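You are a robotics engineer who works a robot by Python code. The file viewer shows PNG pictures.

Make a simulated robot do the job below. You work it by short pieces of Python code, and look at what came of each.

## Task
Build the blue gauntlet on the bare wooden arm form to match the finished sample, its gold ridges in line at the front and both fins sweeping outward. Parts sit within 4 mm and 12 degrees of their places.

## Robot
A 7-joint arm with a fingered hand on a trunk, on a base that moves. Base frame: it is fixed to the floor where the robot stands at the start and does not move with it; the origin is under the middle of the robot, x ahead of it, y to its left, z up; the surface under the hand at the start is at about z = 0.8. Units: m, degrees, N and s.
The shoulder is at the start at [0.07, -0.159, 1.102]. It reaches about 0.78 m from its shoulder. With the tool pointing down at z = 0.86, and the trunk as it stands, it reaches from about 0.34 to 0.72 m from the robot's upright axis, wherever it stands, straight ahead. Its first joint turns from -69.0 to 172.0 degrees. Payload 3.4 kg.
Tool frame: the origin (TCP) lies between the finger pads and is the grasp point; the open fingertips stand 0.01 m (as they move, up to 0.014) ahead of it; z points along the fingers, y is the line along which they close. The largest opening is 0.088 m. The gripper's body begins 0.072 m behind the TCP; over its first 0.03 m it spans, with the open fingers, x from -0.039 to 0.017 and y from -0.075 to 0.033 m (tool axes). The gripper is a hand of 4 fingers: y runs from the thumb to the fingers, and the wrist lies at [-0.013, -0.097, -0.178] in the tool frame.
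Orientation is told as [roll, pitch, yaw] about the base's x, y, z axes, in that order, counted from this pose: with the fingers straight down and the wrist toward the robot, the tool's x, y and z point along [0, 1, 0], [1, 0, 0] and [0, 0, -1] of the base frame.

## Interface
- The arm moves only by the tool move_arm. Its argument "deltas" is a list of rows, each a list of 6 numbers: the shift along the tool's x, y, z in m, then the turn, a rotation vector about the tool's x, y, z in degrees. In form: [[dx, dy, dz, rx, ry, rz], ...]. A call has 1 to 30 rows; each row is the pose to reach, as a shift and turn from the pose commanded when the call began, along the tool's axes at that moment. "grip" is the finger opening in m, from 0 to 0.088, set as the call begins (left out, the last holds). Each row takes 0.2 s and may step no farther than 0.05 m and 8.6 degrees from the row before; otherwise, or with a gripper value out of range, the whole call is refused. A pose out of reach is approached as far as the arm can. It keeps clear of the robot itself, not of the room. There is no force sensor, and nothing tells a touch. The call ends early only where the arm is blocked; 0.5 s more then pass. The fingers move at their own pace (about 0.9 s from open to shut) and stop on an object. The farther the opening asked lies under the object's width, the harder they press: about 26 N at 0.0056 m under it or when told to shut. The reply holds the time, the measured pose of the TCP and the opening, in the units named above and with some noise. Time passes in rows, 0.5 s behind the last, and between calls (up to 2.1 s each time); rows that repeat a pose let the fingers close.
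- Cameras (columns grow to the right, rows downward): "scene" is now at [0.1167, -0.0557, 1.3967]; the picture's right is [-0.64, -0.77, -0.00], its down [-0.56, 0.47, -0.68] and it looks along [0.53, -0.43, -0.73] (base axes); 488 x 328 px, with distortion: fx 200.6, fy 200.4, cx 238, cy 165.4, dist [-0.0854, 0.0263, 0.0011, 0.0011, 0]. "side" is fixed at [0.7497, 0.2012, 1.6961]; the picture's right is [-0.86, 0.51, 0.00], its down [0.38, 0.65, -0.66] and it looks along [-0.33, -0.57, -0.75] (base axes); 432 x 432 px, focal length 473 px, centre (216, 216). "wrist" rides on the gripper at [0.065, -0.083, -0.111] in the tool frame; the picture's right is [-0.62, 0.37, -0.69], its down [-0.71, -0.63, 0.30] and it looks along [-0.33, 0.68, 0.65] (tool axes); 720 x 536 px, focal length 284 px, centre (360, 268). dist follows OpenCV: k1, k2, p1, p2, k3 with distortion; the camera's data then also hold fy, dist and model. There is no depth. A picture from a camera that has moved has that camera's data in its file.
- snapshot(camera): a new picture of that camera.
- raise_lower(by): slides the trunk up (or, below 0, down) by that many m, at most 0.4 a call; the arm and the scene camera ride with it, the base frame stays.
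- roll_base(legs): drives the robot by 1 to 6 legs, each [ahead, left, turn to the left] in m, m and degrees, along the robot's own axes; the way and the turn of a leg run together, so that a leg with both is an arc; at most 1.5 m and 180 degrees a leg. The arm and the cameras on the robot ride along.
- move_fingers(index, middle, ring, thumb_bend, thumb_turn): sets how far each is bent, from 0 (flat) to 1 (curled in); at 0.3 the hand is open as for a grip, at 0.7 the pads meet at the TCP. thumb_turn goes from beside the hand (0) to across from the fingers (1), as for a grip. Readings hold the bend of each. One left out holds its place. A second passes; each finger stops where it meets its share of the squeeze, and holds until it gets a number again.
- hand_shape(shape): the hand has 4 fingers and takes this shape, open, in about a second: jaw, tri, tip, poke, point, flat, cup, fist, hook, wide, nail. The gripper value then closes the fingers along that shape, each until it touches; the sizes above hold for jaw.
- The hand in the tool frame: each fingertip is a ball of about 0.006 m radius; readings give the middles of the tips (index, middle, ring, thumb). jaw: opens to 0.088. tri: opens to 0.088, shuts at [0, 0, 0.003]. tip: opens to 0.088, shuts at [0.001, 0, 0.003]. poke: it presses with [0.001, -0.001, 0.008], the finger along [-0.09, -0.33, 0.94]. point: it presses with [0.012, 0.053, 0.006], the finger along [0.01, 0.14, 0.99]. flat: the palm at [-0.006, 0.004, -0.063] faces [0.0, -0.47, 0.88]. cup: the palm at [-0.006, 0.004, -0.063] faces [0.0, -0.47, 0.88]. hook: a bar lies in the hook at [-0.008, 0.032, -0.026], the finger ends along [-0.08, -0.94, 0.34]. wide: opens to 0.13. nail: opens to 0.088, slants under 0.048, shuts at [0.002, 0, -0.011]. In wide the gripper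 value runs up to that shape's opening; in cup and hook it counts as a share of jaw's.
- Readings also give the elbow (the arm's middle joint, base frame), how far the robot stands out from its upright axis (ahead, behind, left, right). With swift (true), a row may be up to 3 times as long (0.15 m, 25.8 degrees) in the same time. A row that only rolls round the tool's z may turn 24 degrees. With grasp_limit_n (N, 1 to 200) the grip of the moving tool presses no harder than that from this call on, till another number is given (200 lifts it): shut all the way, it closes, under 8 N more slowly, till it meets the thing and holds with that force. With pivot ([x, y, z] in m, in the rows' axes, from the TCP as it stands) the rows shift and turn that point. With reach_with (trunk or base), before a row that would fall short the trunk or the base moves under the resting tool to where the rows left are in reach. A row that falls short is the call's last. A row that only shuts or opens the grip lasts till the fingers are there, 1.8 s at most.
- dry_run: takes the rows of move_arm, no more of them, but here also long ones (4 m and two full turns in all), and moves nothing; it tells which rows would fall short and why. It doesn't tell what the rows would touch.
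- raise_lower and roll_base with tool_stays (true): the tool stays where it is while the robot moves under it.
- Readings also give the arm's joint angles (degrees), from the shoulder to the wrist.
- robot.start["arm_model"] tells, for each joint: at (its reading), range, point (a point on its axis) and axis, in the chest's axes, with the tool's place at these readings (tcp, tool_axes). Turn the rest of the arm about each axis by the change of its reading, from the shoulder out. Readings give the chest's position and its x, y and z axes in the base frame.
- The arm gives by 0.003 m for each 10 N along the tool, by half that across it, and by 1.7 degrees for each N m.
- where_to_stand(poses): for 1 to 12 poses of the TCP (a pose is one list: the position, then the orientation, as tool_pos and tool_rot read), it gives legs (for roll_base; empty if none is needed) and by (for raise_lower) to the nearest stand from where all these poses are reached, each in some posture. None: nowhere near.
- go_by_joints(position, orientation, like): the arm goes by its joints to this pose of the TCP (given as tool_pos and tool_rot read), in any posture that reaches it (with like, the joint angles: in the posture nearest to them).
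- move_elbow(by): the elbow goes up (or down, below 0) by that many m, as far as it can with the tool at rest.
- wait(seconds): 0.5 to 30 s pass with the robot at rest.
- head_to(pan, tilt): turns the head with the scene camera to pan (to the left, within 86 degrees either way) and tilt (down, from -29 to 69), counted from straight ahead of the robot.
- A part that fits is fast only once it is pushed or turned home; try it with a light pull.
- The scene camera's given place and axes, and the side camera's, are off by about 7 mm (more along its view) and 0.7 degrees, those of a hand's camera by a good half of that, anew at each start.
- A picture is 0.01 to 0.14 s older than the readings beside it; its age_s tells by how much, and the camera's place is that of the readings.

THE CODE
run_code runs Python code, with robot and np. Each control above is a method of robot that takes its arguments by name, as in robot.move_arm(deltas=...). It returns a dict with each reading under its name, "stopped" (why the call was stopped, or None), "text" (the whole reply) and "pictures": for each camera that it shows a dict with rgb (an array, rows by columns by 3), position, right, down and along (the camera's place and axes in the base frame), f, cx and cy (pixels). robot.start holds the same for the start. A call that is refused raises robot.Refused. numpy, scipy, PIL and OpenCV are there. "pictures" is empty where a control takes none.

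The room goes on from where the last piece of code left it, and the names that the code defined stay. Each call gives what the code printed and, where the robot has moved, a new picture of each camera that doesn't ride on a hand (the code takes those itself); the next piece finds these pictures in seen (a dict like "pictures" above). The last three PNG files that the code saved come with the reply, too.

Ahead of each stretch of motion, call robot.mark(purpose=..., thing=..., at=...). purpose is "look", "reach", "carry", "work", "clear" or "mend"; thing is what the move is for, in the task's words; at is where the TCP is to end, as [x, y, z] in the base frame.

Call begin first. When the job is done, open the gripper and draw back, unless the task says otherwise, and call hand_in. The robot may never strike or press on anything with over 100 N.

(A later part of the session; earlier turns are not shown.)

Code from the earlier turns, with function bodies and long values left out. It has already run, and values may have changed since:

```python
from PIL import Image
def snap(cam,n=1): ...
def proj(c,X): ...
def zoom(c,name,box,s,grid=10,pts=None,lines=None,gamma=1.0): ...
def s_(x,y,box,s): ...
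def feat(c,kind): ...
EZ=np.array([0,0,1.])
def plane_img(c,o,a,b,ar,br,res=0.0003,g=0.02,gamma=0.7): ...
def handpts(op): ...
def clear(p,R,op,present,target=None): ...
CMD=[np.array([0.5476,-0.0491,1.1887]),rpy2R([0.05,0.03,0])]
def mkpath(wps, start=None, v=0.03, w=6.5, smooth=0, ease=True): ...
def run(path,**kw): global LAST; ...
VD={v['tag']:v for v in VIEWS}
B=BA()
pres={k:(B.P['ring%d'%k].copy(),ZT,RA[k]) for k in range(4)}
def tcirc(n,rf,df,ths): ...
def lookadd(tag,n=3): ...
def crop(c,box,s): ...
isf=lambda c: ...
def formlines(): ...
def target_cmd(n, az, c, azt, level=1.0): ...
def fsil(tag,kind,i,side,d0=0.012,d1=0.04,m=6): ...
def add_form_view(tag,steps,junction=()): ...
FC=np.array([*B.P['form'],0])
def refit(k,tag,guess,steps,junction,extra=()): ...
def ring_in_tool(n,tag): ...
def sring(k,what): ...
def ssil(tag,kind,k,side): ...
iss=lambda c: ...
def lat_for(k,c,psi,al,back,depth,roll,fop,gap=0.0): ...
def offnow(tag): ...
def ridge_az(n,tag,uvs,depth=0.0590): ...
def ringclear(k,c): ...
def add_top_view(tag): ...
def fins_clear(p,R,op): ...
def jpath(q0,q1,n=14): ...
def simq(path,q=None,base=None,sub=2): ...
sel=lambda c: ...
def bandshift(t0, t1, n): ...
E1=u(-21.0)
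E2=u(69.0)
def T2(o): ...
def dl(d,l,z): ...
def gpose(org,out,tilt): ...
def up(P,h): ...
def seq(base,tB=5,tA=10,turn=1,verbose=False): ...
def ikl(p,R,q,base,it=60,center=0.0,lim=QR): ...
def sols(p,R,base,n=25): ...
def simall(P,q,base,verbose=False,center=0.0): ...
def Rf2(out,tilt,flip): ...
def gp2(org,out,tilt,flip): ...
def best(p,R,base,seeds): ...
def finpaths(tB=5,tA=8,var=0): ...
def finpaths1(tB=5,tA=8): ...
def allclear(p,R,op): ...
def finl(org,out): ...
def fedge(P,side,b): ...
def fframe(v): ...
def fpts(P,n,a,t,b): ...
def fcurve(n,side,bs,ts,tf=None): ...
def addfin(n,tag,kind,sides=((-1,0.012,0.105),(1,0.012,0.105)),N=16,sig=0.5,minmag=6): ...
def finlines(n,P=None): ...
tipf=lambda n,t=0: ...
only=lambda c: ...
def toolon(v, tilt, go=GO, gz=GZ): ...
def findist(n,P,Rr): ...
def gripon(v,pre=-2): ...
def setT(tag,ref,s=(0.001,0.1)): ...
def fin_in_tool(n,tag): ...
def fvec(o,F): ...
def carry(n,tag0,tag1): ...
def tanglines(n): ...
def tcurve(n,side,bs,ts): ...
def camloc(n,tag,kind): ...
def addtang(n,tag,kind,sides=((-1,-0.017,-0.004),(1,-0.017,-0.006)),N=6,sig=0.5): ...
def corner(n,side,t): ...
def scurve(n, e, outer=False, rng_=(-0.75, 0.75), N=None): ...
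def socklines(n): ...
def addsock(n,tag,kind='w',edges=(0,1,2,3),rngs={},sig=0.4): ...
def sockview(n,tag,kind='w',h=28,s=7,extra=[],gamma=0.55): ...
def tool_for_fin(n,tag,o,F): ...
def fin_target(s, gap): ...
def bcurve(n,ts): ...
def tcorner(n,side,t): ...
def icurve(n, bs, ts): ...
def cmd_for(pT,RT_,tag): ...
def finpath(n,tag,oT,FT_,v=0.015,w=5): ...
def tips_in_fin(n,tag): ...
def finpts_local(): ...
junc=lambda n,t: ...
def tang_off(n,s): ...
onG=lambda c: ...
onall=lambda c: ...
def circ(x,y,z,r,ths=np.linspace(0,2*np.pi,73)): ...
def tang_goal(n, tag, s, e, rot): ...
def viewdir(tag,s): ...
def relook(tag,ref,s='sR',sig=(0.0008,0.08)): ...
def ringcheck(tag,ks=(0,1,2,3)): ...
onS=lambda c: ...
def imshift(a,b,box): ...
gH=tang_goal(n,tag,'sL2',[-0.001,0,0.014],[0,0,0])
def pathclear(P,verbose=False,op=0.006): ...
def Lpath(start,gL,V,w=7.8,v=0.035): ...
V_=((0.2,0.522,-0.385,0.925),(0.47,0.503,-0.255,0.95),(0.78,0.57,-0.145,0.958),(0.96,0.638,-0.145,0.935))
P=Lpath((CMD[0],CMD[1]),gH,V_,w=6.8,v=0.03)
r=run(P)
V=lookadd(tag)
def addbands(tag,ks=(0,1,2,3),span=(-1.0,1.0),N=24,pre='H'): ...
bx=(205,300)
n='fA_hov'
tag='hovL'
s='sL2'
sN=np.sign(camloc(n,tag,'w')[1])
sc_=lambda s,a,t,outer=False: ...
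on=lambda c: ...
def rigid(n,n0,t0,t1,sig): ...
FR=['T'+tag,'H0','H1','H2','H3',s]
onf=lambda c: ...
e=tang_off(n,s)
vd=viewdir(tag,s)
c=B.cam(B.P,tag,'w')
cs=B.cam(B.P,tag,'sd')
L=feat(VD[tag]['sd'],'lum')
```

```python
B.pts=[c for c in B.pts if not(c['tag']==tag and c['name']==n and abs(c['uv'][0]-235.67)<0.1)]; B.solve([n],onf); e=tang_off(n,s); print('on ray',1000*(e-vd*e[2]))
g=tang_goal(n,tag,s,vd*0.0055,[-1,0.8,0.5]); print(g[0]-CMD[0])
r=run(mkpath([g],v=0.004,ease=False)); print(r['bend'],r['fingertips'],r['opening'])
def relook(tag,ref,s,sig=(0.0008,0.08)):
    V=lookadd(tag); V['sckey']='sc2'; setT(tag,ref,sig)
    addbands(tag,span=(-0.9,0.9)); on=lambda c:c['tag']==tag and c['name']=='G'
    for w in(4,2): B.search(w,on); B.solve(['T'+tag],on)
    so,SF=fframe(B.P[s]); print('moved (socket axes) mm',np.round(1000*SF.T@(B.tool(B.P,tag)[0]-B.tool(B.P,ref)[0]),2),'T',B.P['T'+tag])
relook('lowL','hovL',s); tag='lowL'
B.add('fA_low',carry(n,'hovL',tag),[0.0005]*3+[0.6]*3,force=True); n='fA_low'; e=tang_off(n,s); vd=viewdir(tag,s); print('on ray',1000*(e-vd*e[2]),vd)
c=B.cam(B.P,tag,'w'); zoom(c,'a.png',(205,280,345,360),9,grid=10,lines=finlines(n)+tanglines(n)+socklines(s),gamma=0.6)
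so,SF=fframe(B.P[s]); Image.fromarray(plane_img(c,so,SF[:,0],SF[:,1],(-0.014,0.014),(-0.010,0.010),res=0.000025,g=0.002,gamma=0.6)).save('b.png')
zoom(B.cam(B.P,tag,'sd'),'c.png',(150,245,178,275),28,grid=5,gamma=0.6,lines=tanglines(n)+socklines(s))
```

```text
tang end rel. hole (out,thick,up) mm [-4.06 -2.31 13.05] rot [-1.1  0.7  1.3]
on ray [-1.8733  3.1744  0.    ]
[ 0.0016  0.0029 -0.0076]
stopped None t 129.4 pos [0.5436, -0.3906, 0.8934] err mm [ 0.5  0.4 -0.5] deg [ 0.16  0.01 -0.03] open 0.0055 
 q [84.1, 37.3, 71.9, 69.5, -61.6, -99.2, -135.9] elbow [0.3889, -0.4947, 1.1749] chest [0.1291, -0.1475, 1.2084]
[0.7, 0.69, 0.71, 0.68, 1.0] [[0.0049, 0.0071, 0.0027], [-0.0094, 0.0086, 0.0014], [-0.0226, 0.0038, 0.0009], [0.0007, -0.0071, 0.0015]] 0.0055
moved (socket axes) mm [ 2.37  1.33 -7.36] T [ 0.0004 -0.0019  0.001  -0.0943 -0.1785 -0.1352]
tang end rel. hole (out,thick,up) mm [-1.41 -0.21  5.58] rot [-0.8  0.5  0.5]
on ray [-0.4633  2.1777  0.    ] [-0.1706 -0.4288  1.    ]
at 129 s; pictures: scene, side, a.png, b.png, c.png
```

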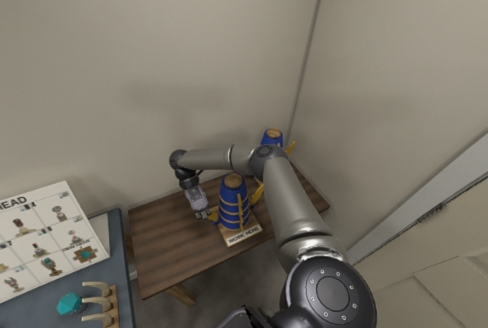

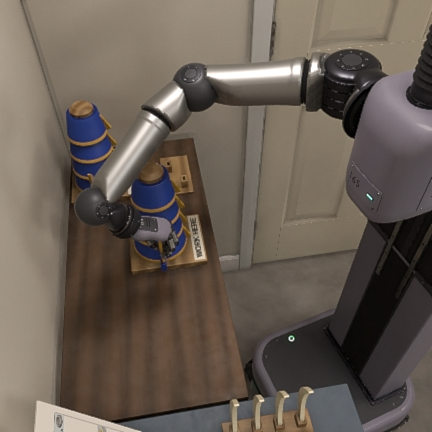

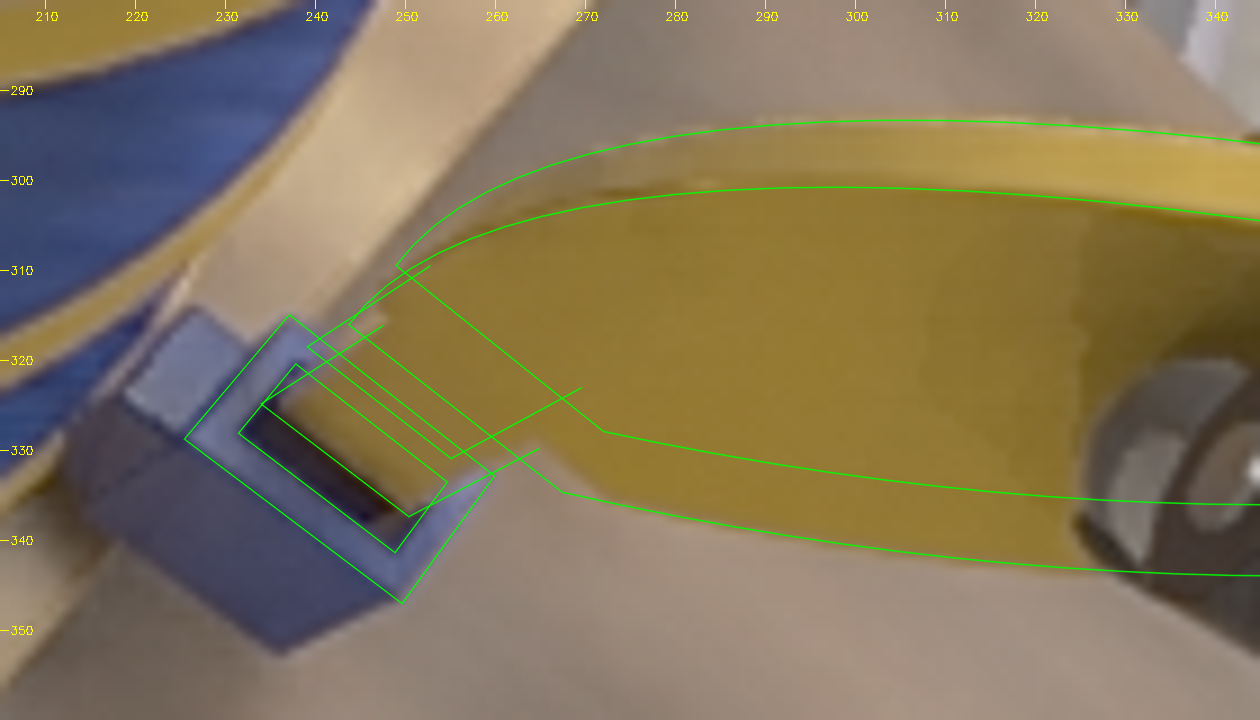

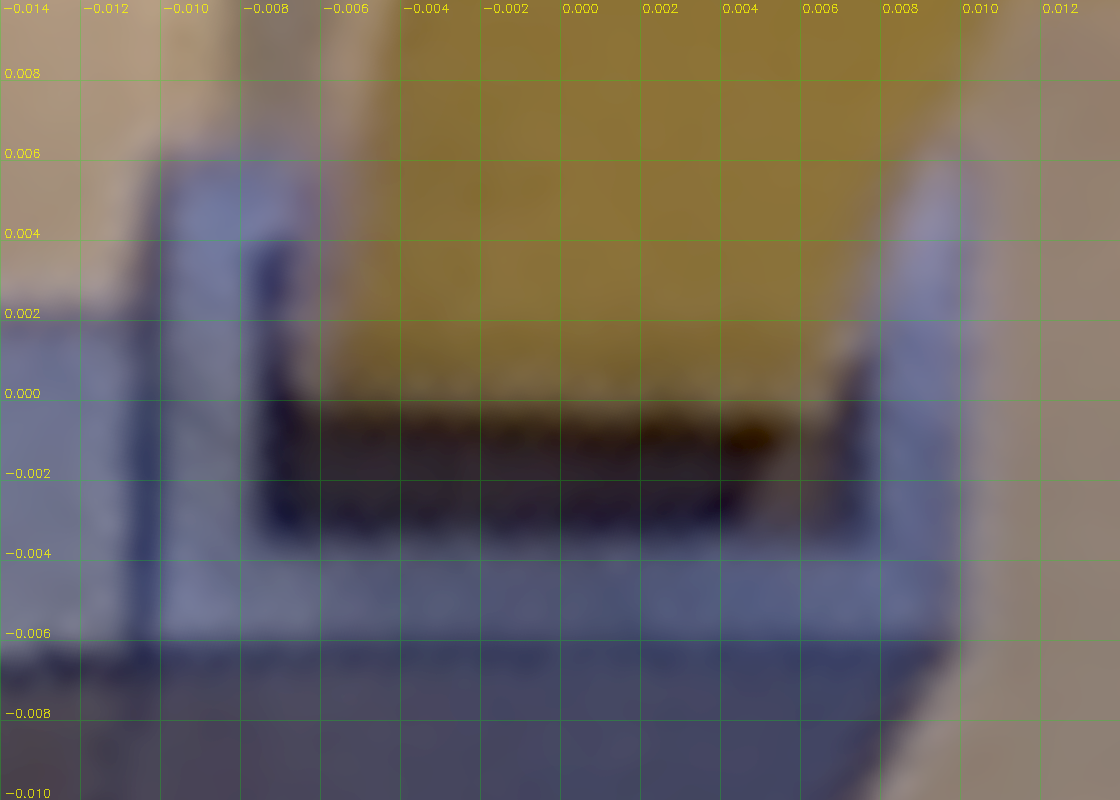

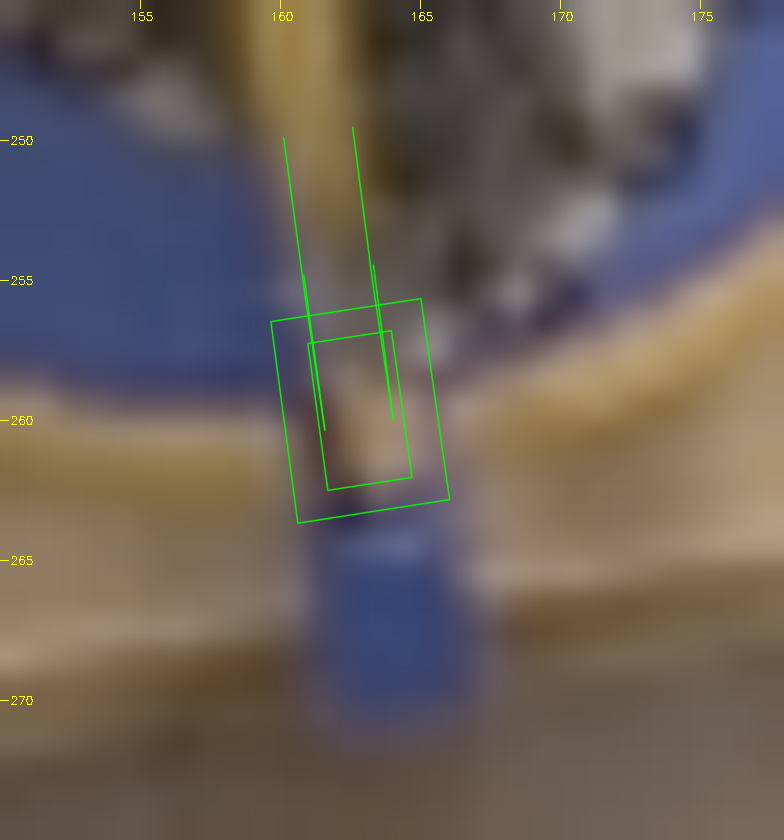

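```python
S1=snap('side',16); S0=VD['liftA']['sd']
np.set_printoptions(linewidth=160)
print('cols',list(range(158,169)))
for y in range(256,266): print(y,'empty lum',np.round(feat(S0,'lum')[y,159:168]).astype(int),'now lum',np.round(feat(S1,'lum')[y,159:168]).astype(int),'gold',np.round(feat(S1,'gold')[y,159:168]).astype(int))
print('socket shift',imshift(S0,S1,(159,264,169,272)))
ims=[crop(x,(152,248,176,274),22) for x in(S0,VD['hovL']['sd'],S1)]; Image.fromarray(np.hstack(ims)).save('a.png')
cs=B.cam(B.P,'lowL','sd'); so,SF=fframe(B.P[s]); p0_=proj(cs,so)[0]
print('px per mm: out',(proj(cs,so+SF[:,0]*1e-3)[0]-p0_),'t',(proj(cs,so+SF[:,1]*1e-3)[0]-p0_),'up',(proj(cs,so+EZ*1e-3)[0]-p0_),p0_)
cc=B.cam(B.P,'lowL','sc'); zoom(cc,'b.png',(190,190,240,235),18,grid=5,gamma=0.6)
```

```text
cols [158, 159, 160, 161, 162, 163, 164, 165, 166, 167, 168]
256 empty lum [48 47 47 47 51 49 52 53 55] now lum [37 44 59 50 47 53 70 48 34] gold [-32 -19  -4   5   6   6   4   0  -4]
257 empty lum [46 55 62 57 70 61 52 47 54] now lum [37 36 50 51 48 69 88 49 44] gold [-33 -20  -4   9  11   8   2  -3  -3]
258 empty lum [44 70 64 42 34 40 52 64 78] now lum [34 35 51 69 57 60 53 56 72] gold [-26 -16   1  17  22  15   4   5  14]
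259 empty lum [ 56  68  50  21  12  33  68 102  94] now lum [48 35 34 67 83 90 70 95 88] gold [-6 -5  7 27 35 24 12 19 36]
260 empty lum [94 78 55 20 11 30 66 91 80] now lum [84 53 28 57 85 90 74 85 76] gold [21 10 12 30 40 28 15 24 43]
261 empty lum [82 76 62 23 10 24 62 75 74] now lum [72 55 29 48 87 90 71 69 71] gold [35 17 11 22 31 19  6 16 34]
262 empty lum [70 71 70 29 13 26 59 71 81] now lum [61 55 34 27 60 54 56 67 78] gold [ 32  14   2   4   7  -3 -10   4  24]
263 empty lum [70 65 69 47 47 52 60 72 84] now lum [55 48 31 22 39 47 57 70 81] gold [ 24   8  -9 -17 -21 -27 -25  -5  20]
264 empty lum [70 68 72 76 79 74 55 64 82] now lum [55 51 36 45 57 65 53 63 79] gold [ 20   4 -16 -31 -38 -40 -32  -9  18]
265 empty lum [74 71 48 45 48 46 42 67 98] now lum [59 59 40 39 42 43 41 64 94] gold [ 19   3 -19 -36 -43 -44 -34 -12  14]
socket shift [-0.1113  0.1319]
px per mm: out [0.0483 0.3492] t [ 0.4345 -0.067 ] up [-0.0401 -0.2564] [162.8302 259.6307]
at 129 s; pictures: a.png, b.png
```

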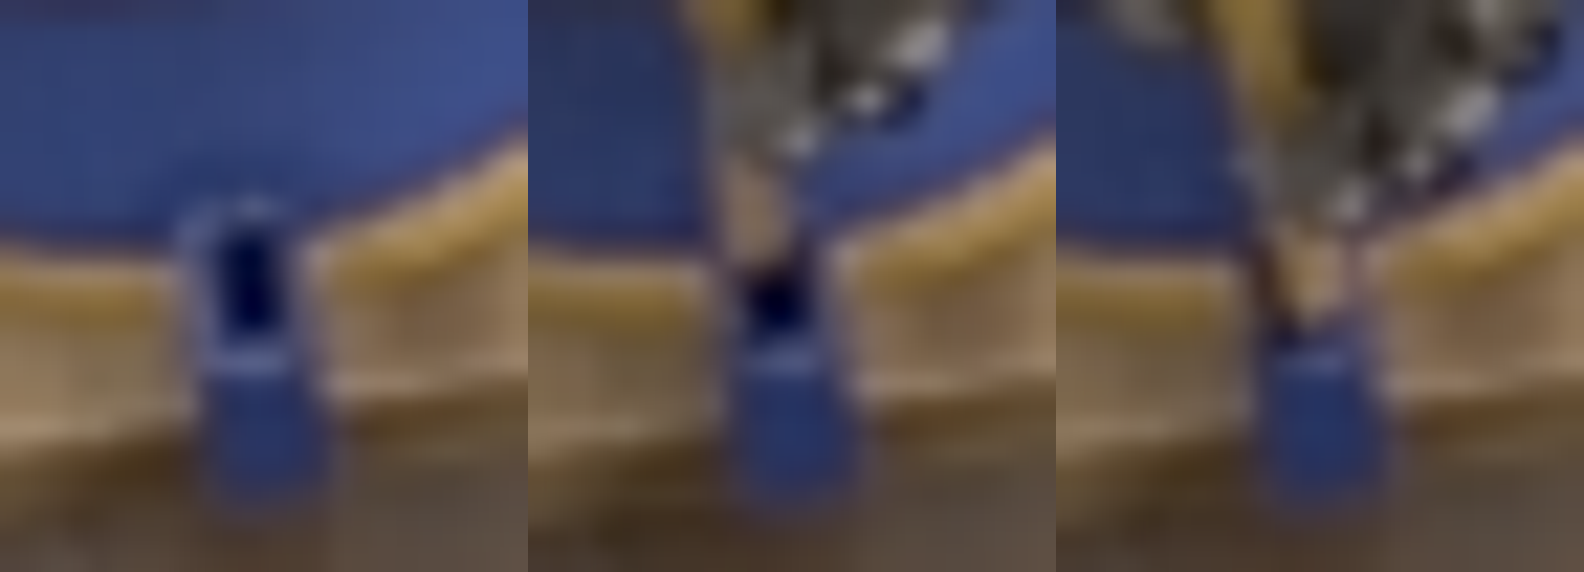

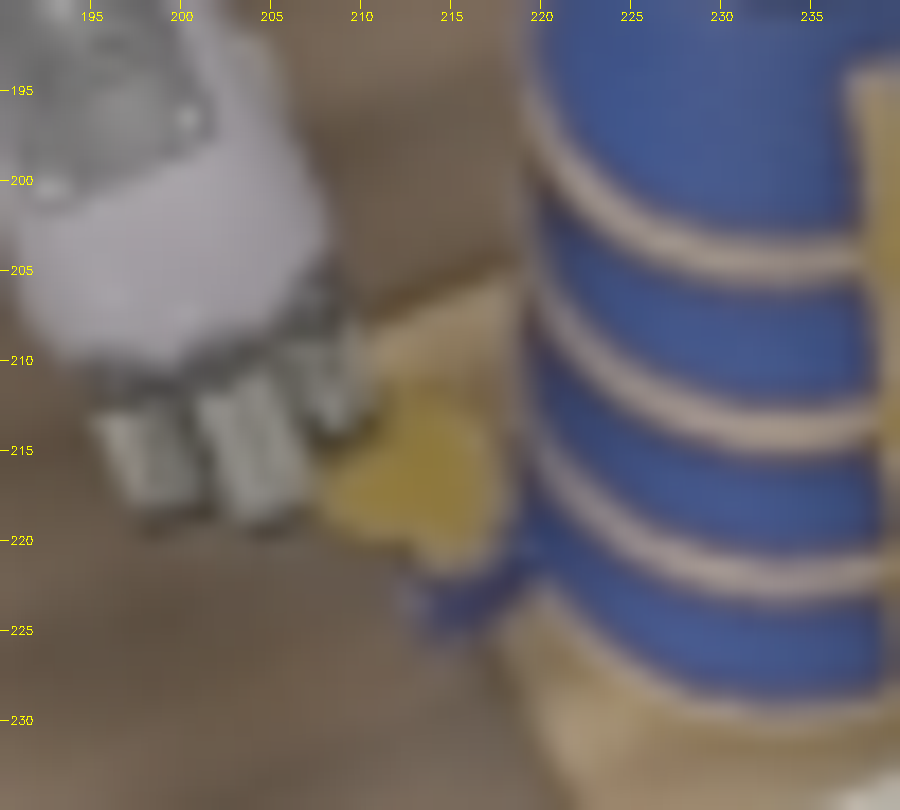

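```python
so,SF=fframe(np.r_[B.P[s][:4],0,0])
r=run([(CMD[0]+SF@np.array([0.0001,-0.0018,-0.0006]),CMD[1])])
relook('lowL2','lowL',s); tag='lowL2'
c=B.cam(B.P,tag,'w'); so,SF=fframe(B.P[s]); Image.fromarray(plane_img(c,so,SF[:,0],SF[:,1],(-0.014,0.014),(-0.010,0.010),res=0.000025,g=0.002,gamma=0.6)).save('b.png')
S2=snap('side',16)
for y in range(258,266): print(y,'lum',np.round(feat(S2,'lum')[y,159:168]).astype(int),'gold',np.round(feat(S2,'gold')[y,159:168]).astype(int))
ims=[crop(x,(152,248,176,274),22) for x in(S0,S1,S2)]; Image.fromarray(np.hstack(ims)).save('a.png')
```

```text
stopped None t 129.9 pos [0.545, -0.3919, 0.894] err mm [ 0.2 -0.4  0.7] deg [ 0.16  0.01 -0.13] open 0.0055 
 q [84.1, 37.0, 71.9, 68.9, -61.6, -99.3, -136.1] elbow [0.3917, -0.4927, 1.1724] chest [0.1292, -0.1474, 1.2084]
moved (socket axes) mm [-0.07 -1.32  0.27] T [ 0.0003 -0.0018  0.0002 -0.0851 -0.1774 -0.1376]
258 lum [34 42 63 59 55 64 54 61 74] gold [-26 -15   4  17  15   1  -9  -4  10]
259 lum [ 48  39  54  82  83  71  68 102  91] gold [-6 -3 11 28 26  6 -2 13 35]
260 lum [85 54 42 81 85 75 66 91 80] gold [21 11 17 33 32 12  1 19 42]
261 lum [74 55 38 77 85 78 63 73 73] gold [35 19 15 26 26  6 -5 12 34]
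262 lum [60 53 35 43 45 41 56 68 79] gold [ 32  16   5   6   3 -11 -17   1  25]
263 lum [55 49 32 24 34 46 58 71 82] gold [ 24   8  -7 -16 -22 -30 -27  -5  20]
264 lum [55 51 37 45 58 67 54 63 79] gold [ 20   4 -16 -30 -38 -40 -32  -8  18]
265 lum [59 58 40 38 42 44 40 64 94] gold [ 19   4 -19 -36 -43 -43 -34 -12  14]
at 130 s; pictures: scene, side, b.png, a.png
```

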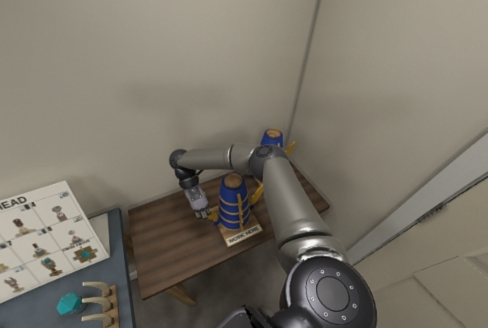

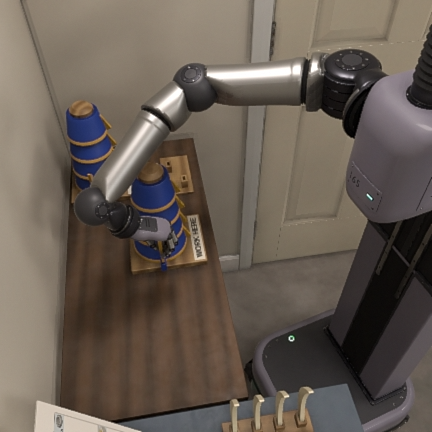

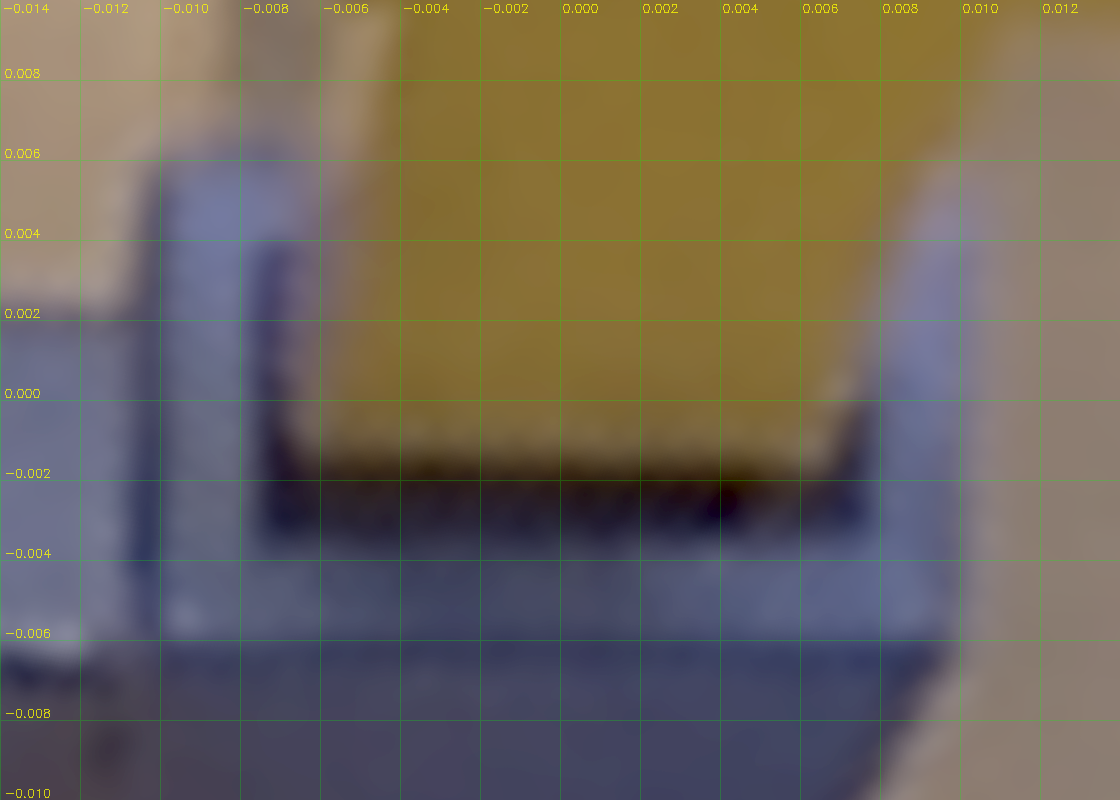

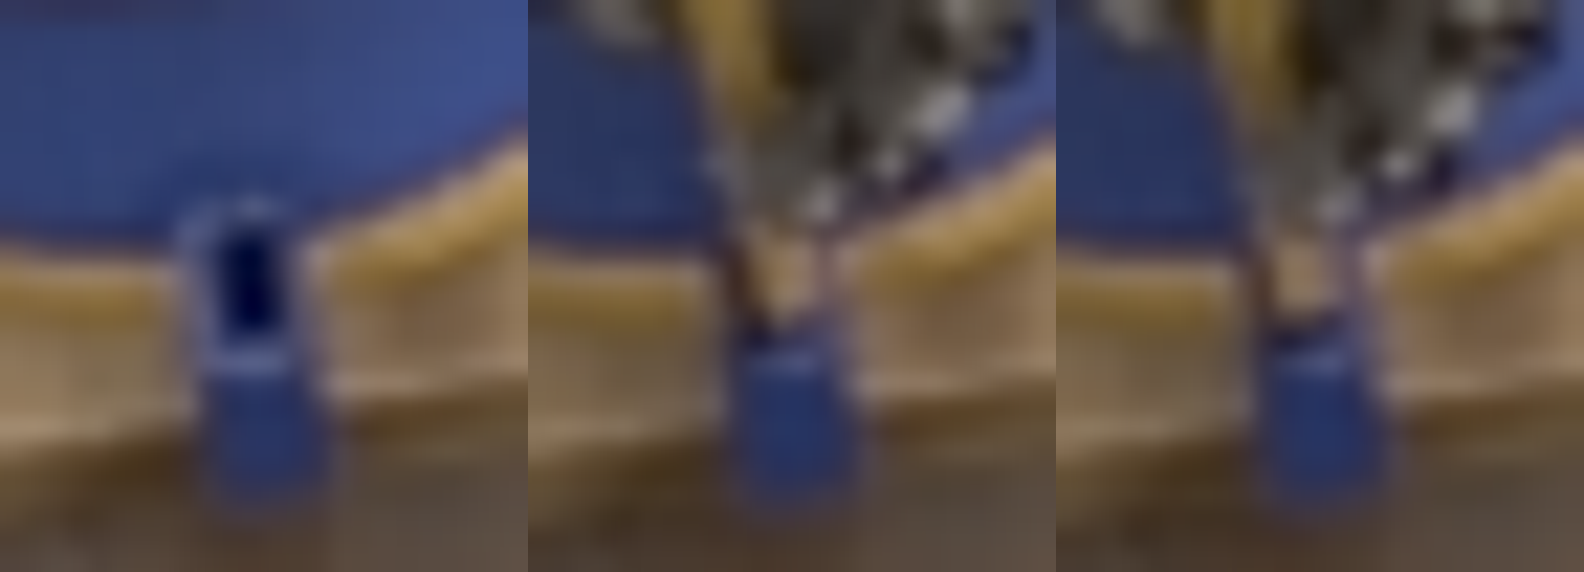

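```python
so,SF=fframe(np.r_[B.P[s][:4],0,0]); p0=CMD[0].copy()
r=run([(p0+SF@np.array([a,0.0,-z]),CMD[1]) for a,z in[(0.0003,0.002),(0.0004,0.0045),(0.0004,0.007)]]); print(r['fingertips'],r['opening'])
relook('inL','lowL2',s); tag='inL'
B.add('fA_in',carry('fA_low','lowL',tag),[0.001]*3+[2]*3,force=True); n='fA_in'; tang_off(n,s)
c=B.cam(B.P,tag,'w'); so,SF=fframe(B.P[s]); Image.fromarray(plane_img(c,so,SF[:,0],SF[:,1],(-0.014,0.014),(-0.010,0.010),res=0.000025,g=0.002,gamma=0.6)).save('b.png')
zoom(c,'a.png',(205,280,345,360),9,grid=10,lines=finlines(n)+tanglines(n)+socklines(s),gamma=0.6)
S3=snap('side',16); print('socket shift',imshift(S2,S3,(159,265,169,272)))
```

```text
stopped None t 131.0 pos [0.5453, -0.3906, 0.8858] err mm [ 0.3  0.5 -0.5] deg [ 0.16  0.01 -0.03] open 0.0055 
 q [83.4, 36.4, 71.5, 68.0, -61.7, -98.6, -136.7] elbow [0.3911, -0.487, 1.1699] chest [0.1292, -0.1474, 1.2084]
[[0.0049, 0.0071, 0.0027], [-0.0094, 0.0086, 0.0014], [-0.0226, 0.0038, 0.0009], [0.0007, -0.0071, 0.0015]] 0.0055
moved (socket axes) mm [ 0.81  0.07 -7.41] T [ 0.     -0.0023  0.0011 -0.0717 -0.2384 -0.1399]
tang end rel. hole (out,thick,up) mm [-0.74 -1.51 -1.53] rot [-0.9  0.6  0.5]
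socket shift [ 0.0336 -0.0085]
at 131 s; pictures: scene, side, b.png, a.png
```

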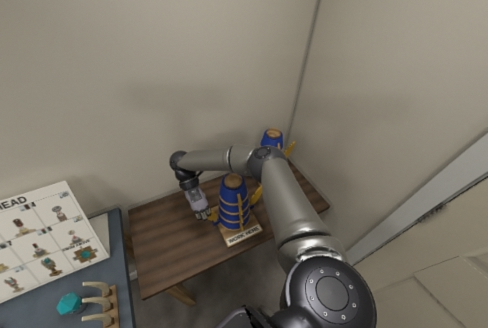

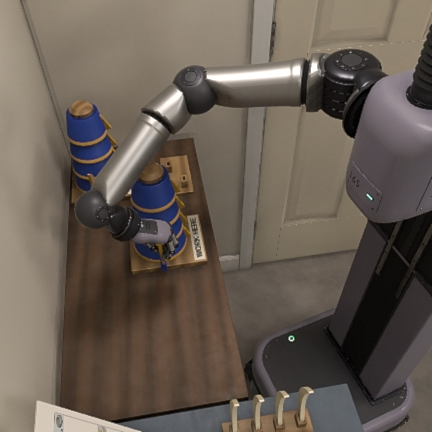

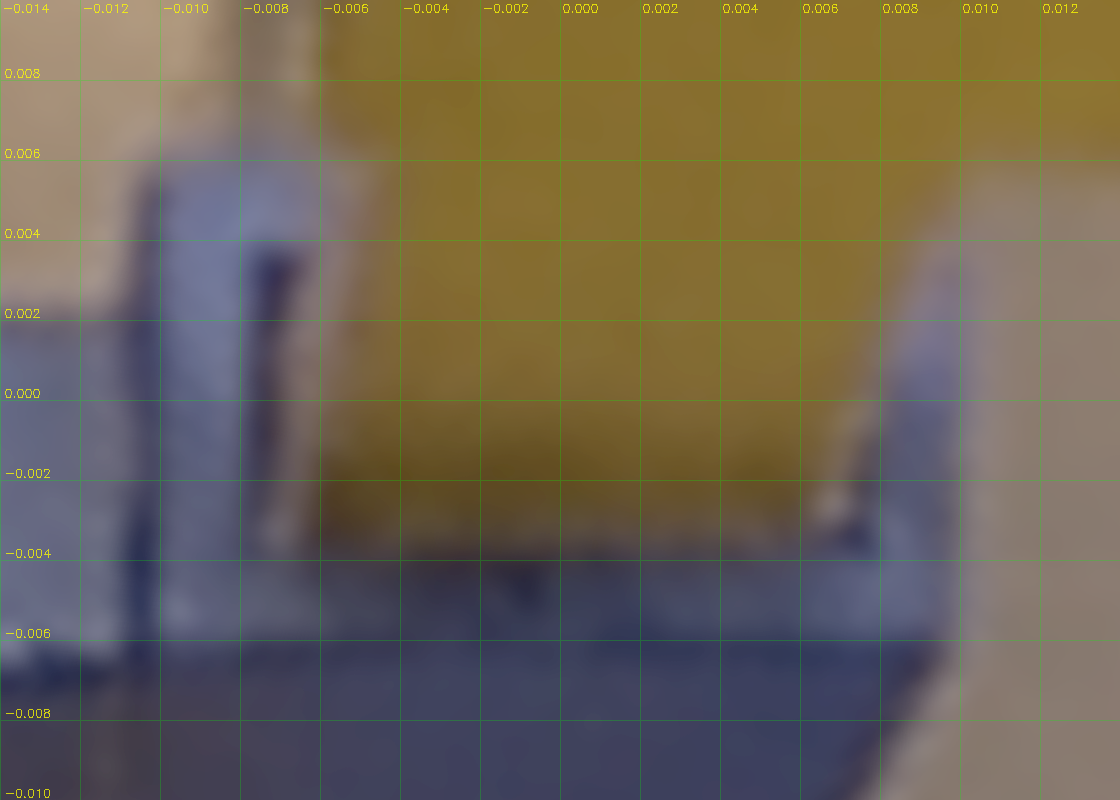

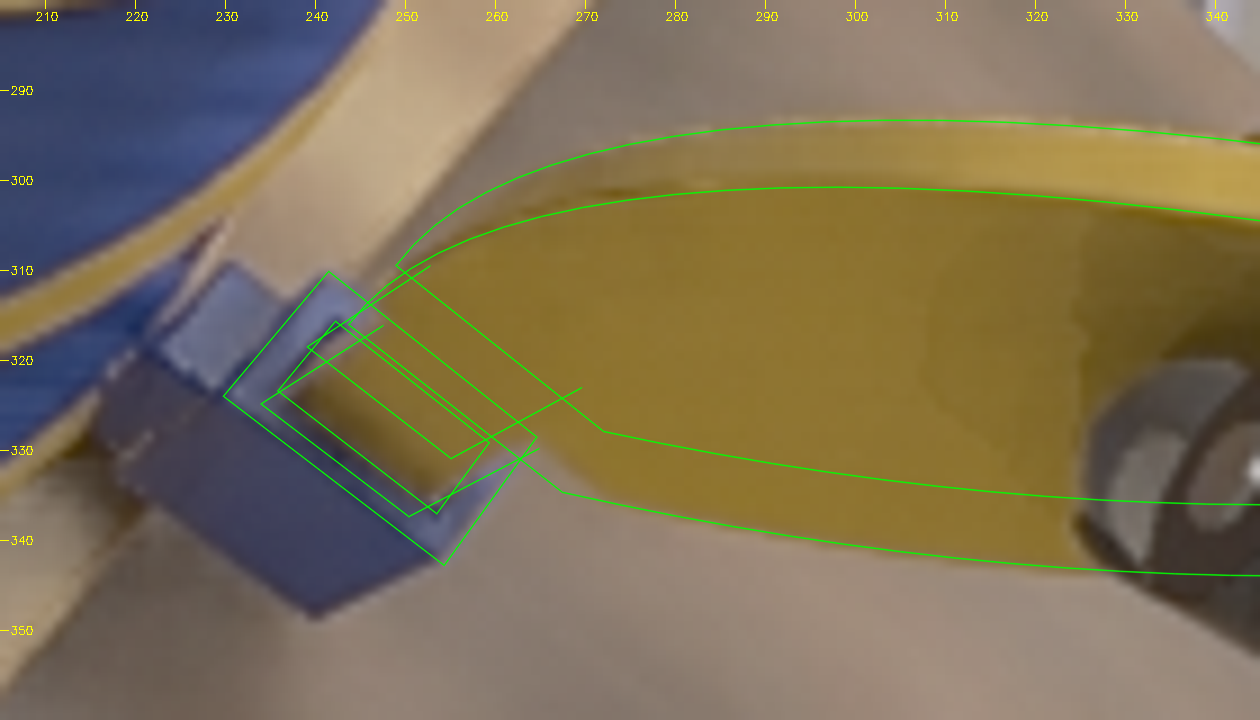

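```python
ims=[]
for t in('hovR2','preA','ret4','hovR'):
    c=B.cam(B.P,t,'w'); ims.append(plane_img(c,np.array([0.509,-0.4915,0.776]),-E2,E1,(-0.09,0.09),(-0.13,0.0),res=0.00028,g=0.02,gamma=0.75))
Image.fromarray(np.vstack([np.hstack(ims[:2]),np.hstack(ims[2:])])).save('a.png')
print(B.P['form'],B.P['plug'],B.P['fbase'],B.P['plR'],B.P['tabR'])
```

```text
[ 0.5083 -0.4926] [0.0275 1.0127] [0.0477 0.7756] [ 0.3844 -0.5243  0.7753] [ 0.2404 -0.8183  0.7569]
at 131 s; pictures: a.png
```

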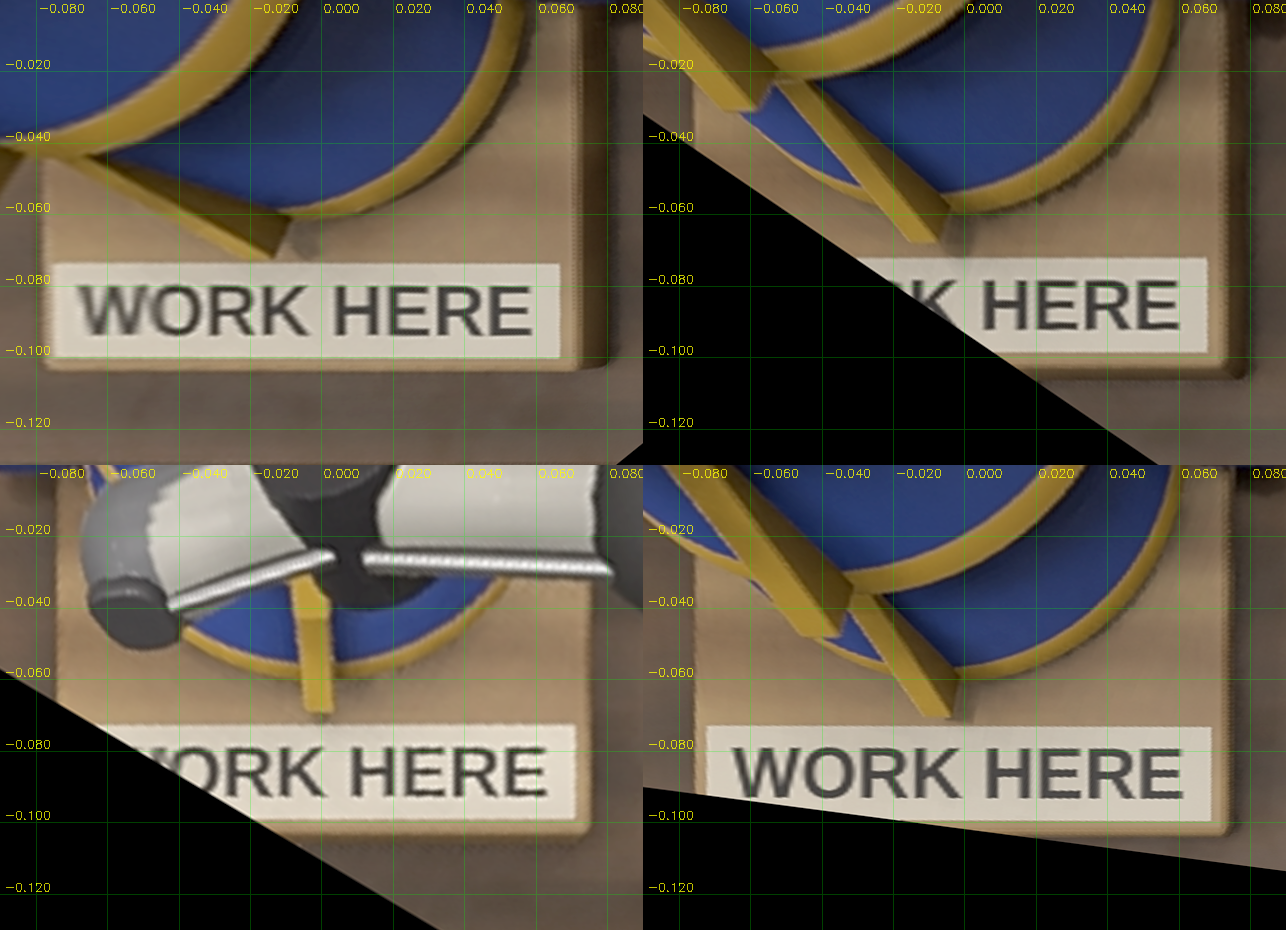

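```python
ims=[]
TG=('ret4','hovR','hovR2','seatR','preA','liftA')
for t in TG:
    c=B.cam(B.P,t,'w'); ims.append(plane_img(c,np.array([0.509,-0.4915,0.7875]),-E2,E1,(-0.02,0.02),(-0.085,-0.05),res=0.0001,g=0.005,gamma=0.7))
Image.fromarray(np.vstack([np.hstack(ims[:3]),np.hstack(ims[3:])])).save('a.png')
for k in('G0','H0','G1','H1','G2','G3'): print(k,'d,l rel',np.round(1000*np.array([(B.P[k][:3]-[0.509,-0.4915,0])@E1,(B.P[k][:3]-[0.509,-0.4915,0])@E2]),1))
for k in('sR','sL','sL2'): print(k,'d,l rel',np.round(1000*np.array([(B.P[k][:3]-[0.509,-0.4915,0])@E1,(B.P[k][:3]-[0.509,-0.4915,0])@E2]),1))
print('form',(FC[:2]-[0.509,-0.4915])@E1[:2]*1000,(FC[:2]-[0.509,-0.4915])@E2[:2]*1000)
```

```text
G0 d,l rel [0.6 1.3]
H0 d,l rel [-0.4  1.2]
G1 d,l rel [ 0.6 -0.5]
H1 d,l rel [ 0.3 -0.1]
G2 d,l rel [-0.2 -0.8]
G3 d,l rel [-0.2 -0.1]
sR d,l rel [  1.1 -77.1]
sL d,l rel [-0.8 77.9]
sL2 d,l rel [-1.  78.4]
form -0.23566367710414468 -1.2409291550056245
at 131 s; pictures: a.png
```

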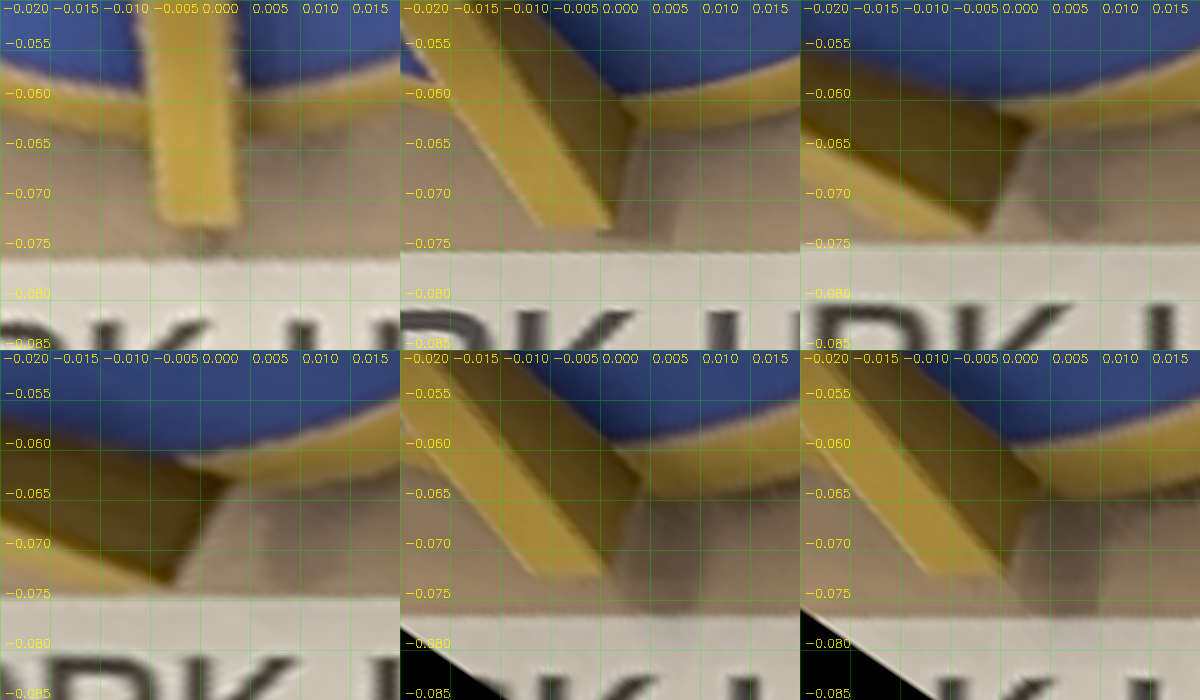

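```python
so,SF=fframe(np.r_[B.P[s][:4],0,0]); p0=CMD[0].copy()
path=[(p0+SF@np.array([a,t,-z]),CMD[1]) for a,t,z in[(0,-0.0002,0.003),(0,-0.0006,0.007),(-0.0002,-0.0011,0.011),(-0.0003,-0.0015,0.015),(-0.0004,-0.0018,0.0175),(-0.0004,-0.0018,0.019)]]
robot.mark(purpose="work",thing="second gold fin, pressed home in the left socket",at=[float(a) for a in path[-1][0]])
r=run(path); print(r['fingertips'],r['opening'])
relook('seatL','inL',s); tag='seatL'
B.add('fA_seat',carry('fA_low','lowL',tag),[0.001]*3+[2]*3,force=True); n='fA_seat'; tang_off(n,s)
c=B.cam(B.P,tag,'w'); so,SF=fframe(B.P[s]); Image.fromarray(plane_img(c,so,SF[:,0],SF[:,1],(-0.014,0.018),(-0.010,0.010),res=0.00003,g=0.002,gamma=0.6)).save('b.png')
zoom(c,'a.png',(205,270,365,360),8,grid=10,lines=finlines(n)+socklines(s),gamma=0.6)
S4=snap('side',16); print('socket shift',imshift(S3,S4,(159,266,169,272))); B.resid(B.P,lambda c:c['tag']==tag and c['name']=='G',detail=True)
```

```text
stopped None t 132.6 pos [0.5463, -0.3918, 0.8682] err mm [-0.2  0.3  0.9] deg [ 0.16  0.01 -0.03] open 0.0055 
 q [80.3, 35.0, 72.8, 64.7, -63.5, -98.1, -138.4] elbow [0.396, -0.4813, 1.1554] chest [0.1291, -0.1471, 1.2085]
[[0.0049, 0.0071, 0.0027], [-0.0094, 0.0086, 0.0014], [-0.0226, 0.0038, 0.0009], [0.0007, -0.0071, 0.0015]] 0.0055
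moved (socket axes) mm [ -0.54  -1.9  -18.08] T [ 0.0011 -0.0012  0.0013 -0.085  -0.3495 -0.1324]
tang end rel. hole (out,thick,up) mm [ -1.15  -3.52 -19.66] rot [-0.9  0.5  0.5]
socket shift [-0.487   0.0947]
seatL w G n 12/24 med 0.86 mad 0.86
seatL w G n 21/24 med -0.24 mad 0.24
seatL w G n 20/24 med 0.12 mad 0.15
seatL w G n 15/24 med 0.03 mad 0.11
at 133 s; pictures: scene, side, b.png, a.png
```

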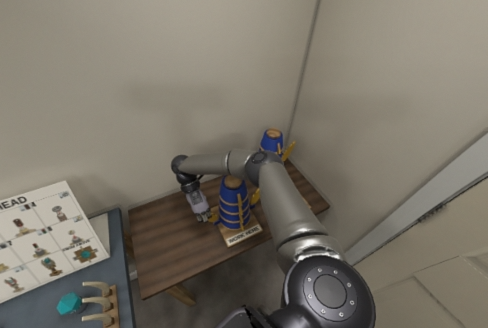

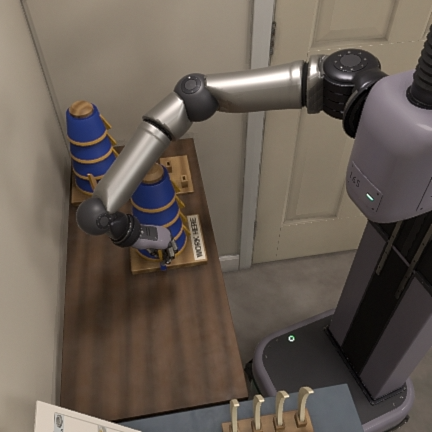

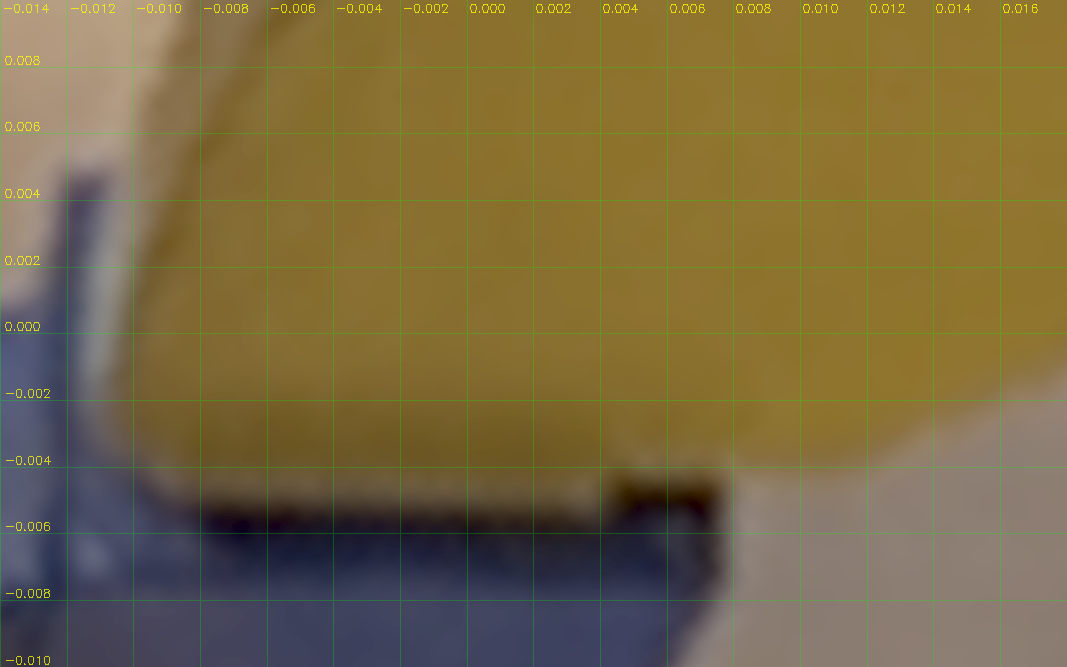

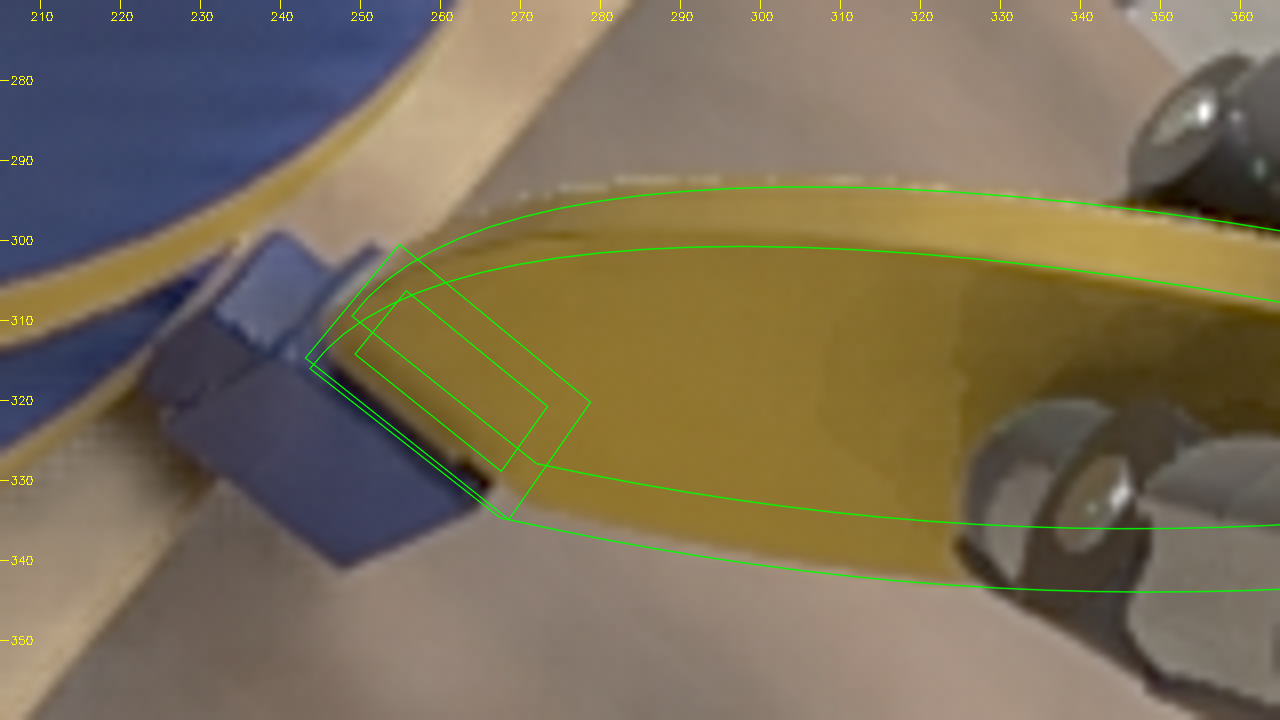

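```python
so,SF=fframe(np.r_[B.P[s][:4],0,0]); p0=CMD[0].copy(); R0c=CMD[1].copy()
path=[(p0+EZ*0.0008,R0c),(p0+EZ*0.002,R0c)]+mkpath([(p0+EZ*0.04+SF[:,0]*0.004,R0c),(p0+EZ*0.085+SF[:,0]*0.02,R0c)],start=(p0+EZ*0.002,R0c),v=0.022,smooth=1)
off=offnow('seatL'); print(len(path),simq(path),[(findist('fA_seat',handpts(0.05)[0]@R.T+p+off,handpts(0.05)[1])[0],min(list(clear(p+off,R,0.05,pres).values())+[40])) for p,R in path])
robot.mark(purpose="clear",thing="left gold fin",at=[float(a) for a in path[-1][0]])
r=run(path,grip=0.05); print(r['fingertips'],r['opening'])
relook('relL','seatL',s,(0.0015,0.1)); tag='relL'; B.resid(B.P,lambda c:c['tag']==tag and c['name']=='G',detail=True)
B.add('fL',np.r_[B.P['sL2'][:2]-SF[:2,0]*0.0023,0.808,69.5,0,2.5],[0.002]*3+[3]*3,force=True)
c=B.cam(B.P,tag,'w'); zoom(c,'a.png',(150,250,390,400),5,grid=10,lines=finlines('fL')+socklines(s),gamma=0.6)
S5=snap('side',16); zoom(S5,'b.png',(120,150,220,285),8,grid=10,gamma=0.7)
Image.fromarray(np.clip(VD[tag]['w']['rgb'],0,255).astype(np.uint8)).save('c.png')
```

```text
7 (array([  88.7451,   37.3234,   75.5783,   72.1518,  -59.2774, -104.7508, -130.6361]), 10, np.float64(0.0), 2) [(np.float64(8.2), 40), (np.float64(9.2), 40), (np.float64(17.1), 40), (np.float64(19.7), 40), (np.float64(20.3), 40), (np.float64(23.6), 40), (np.float64(29.4), 40)]
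stopped None t 135.9 pos [0.554, -0.3732, 0.9517] err mm [ 0.6  0.2 -0.6] deg [ 0.03 -0.04 -0.02] open 0.0488 
 q [90.1, 36.8, 73.7, 72.3, -58.0, -104.0, -130.8] elbow [0.3947, -0.4912, 1.1992] chest [0.1291, -0.1474, 1.2085]
[[0.0044, 0.0316, 0.0033], [-0.0086, 0.0309, 0.0025], [-0.0232, 0.0312, -0.0006], [0.0004, -0.0319, 0.0016]] 0.0488
moved (socket axes) mm [19.41  0.68 82.58] T [-0.0005 -0.0025 -0.0002  0.0251 -0.4973 -0.1524]
relL w G n 21/24 med 0.93 mad 0.93
relL w G n 21/24 med -0.42 mad 0.42
relL w G n 20/24 med -0.27 mad 0.27
relL w G n 20/24 med 0.17 mad 0.17
at 136 s; pictures: scene, side, a.png, b.png, c.png
```

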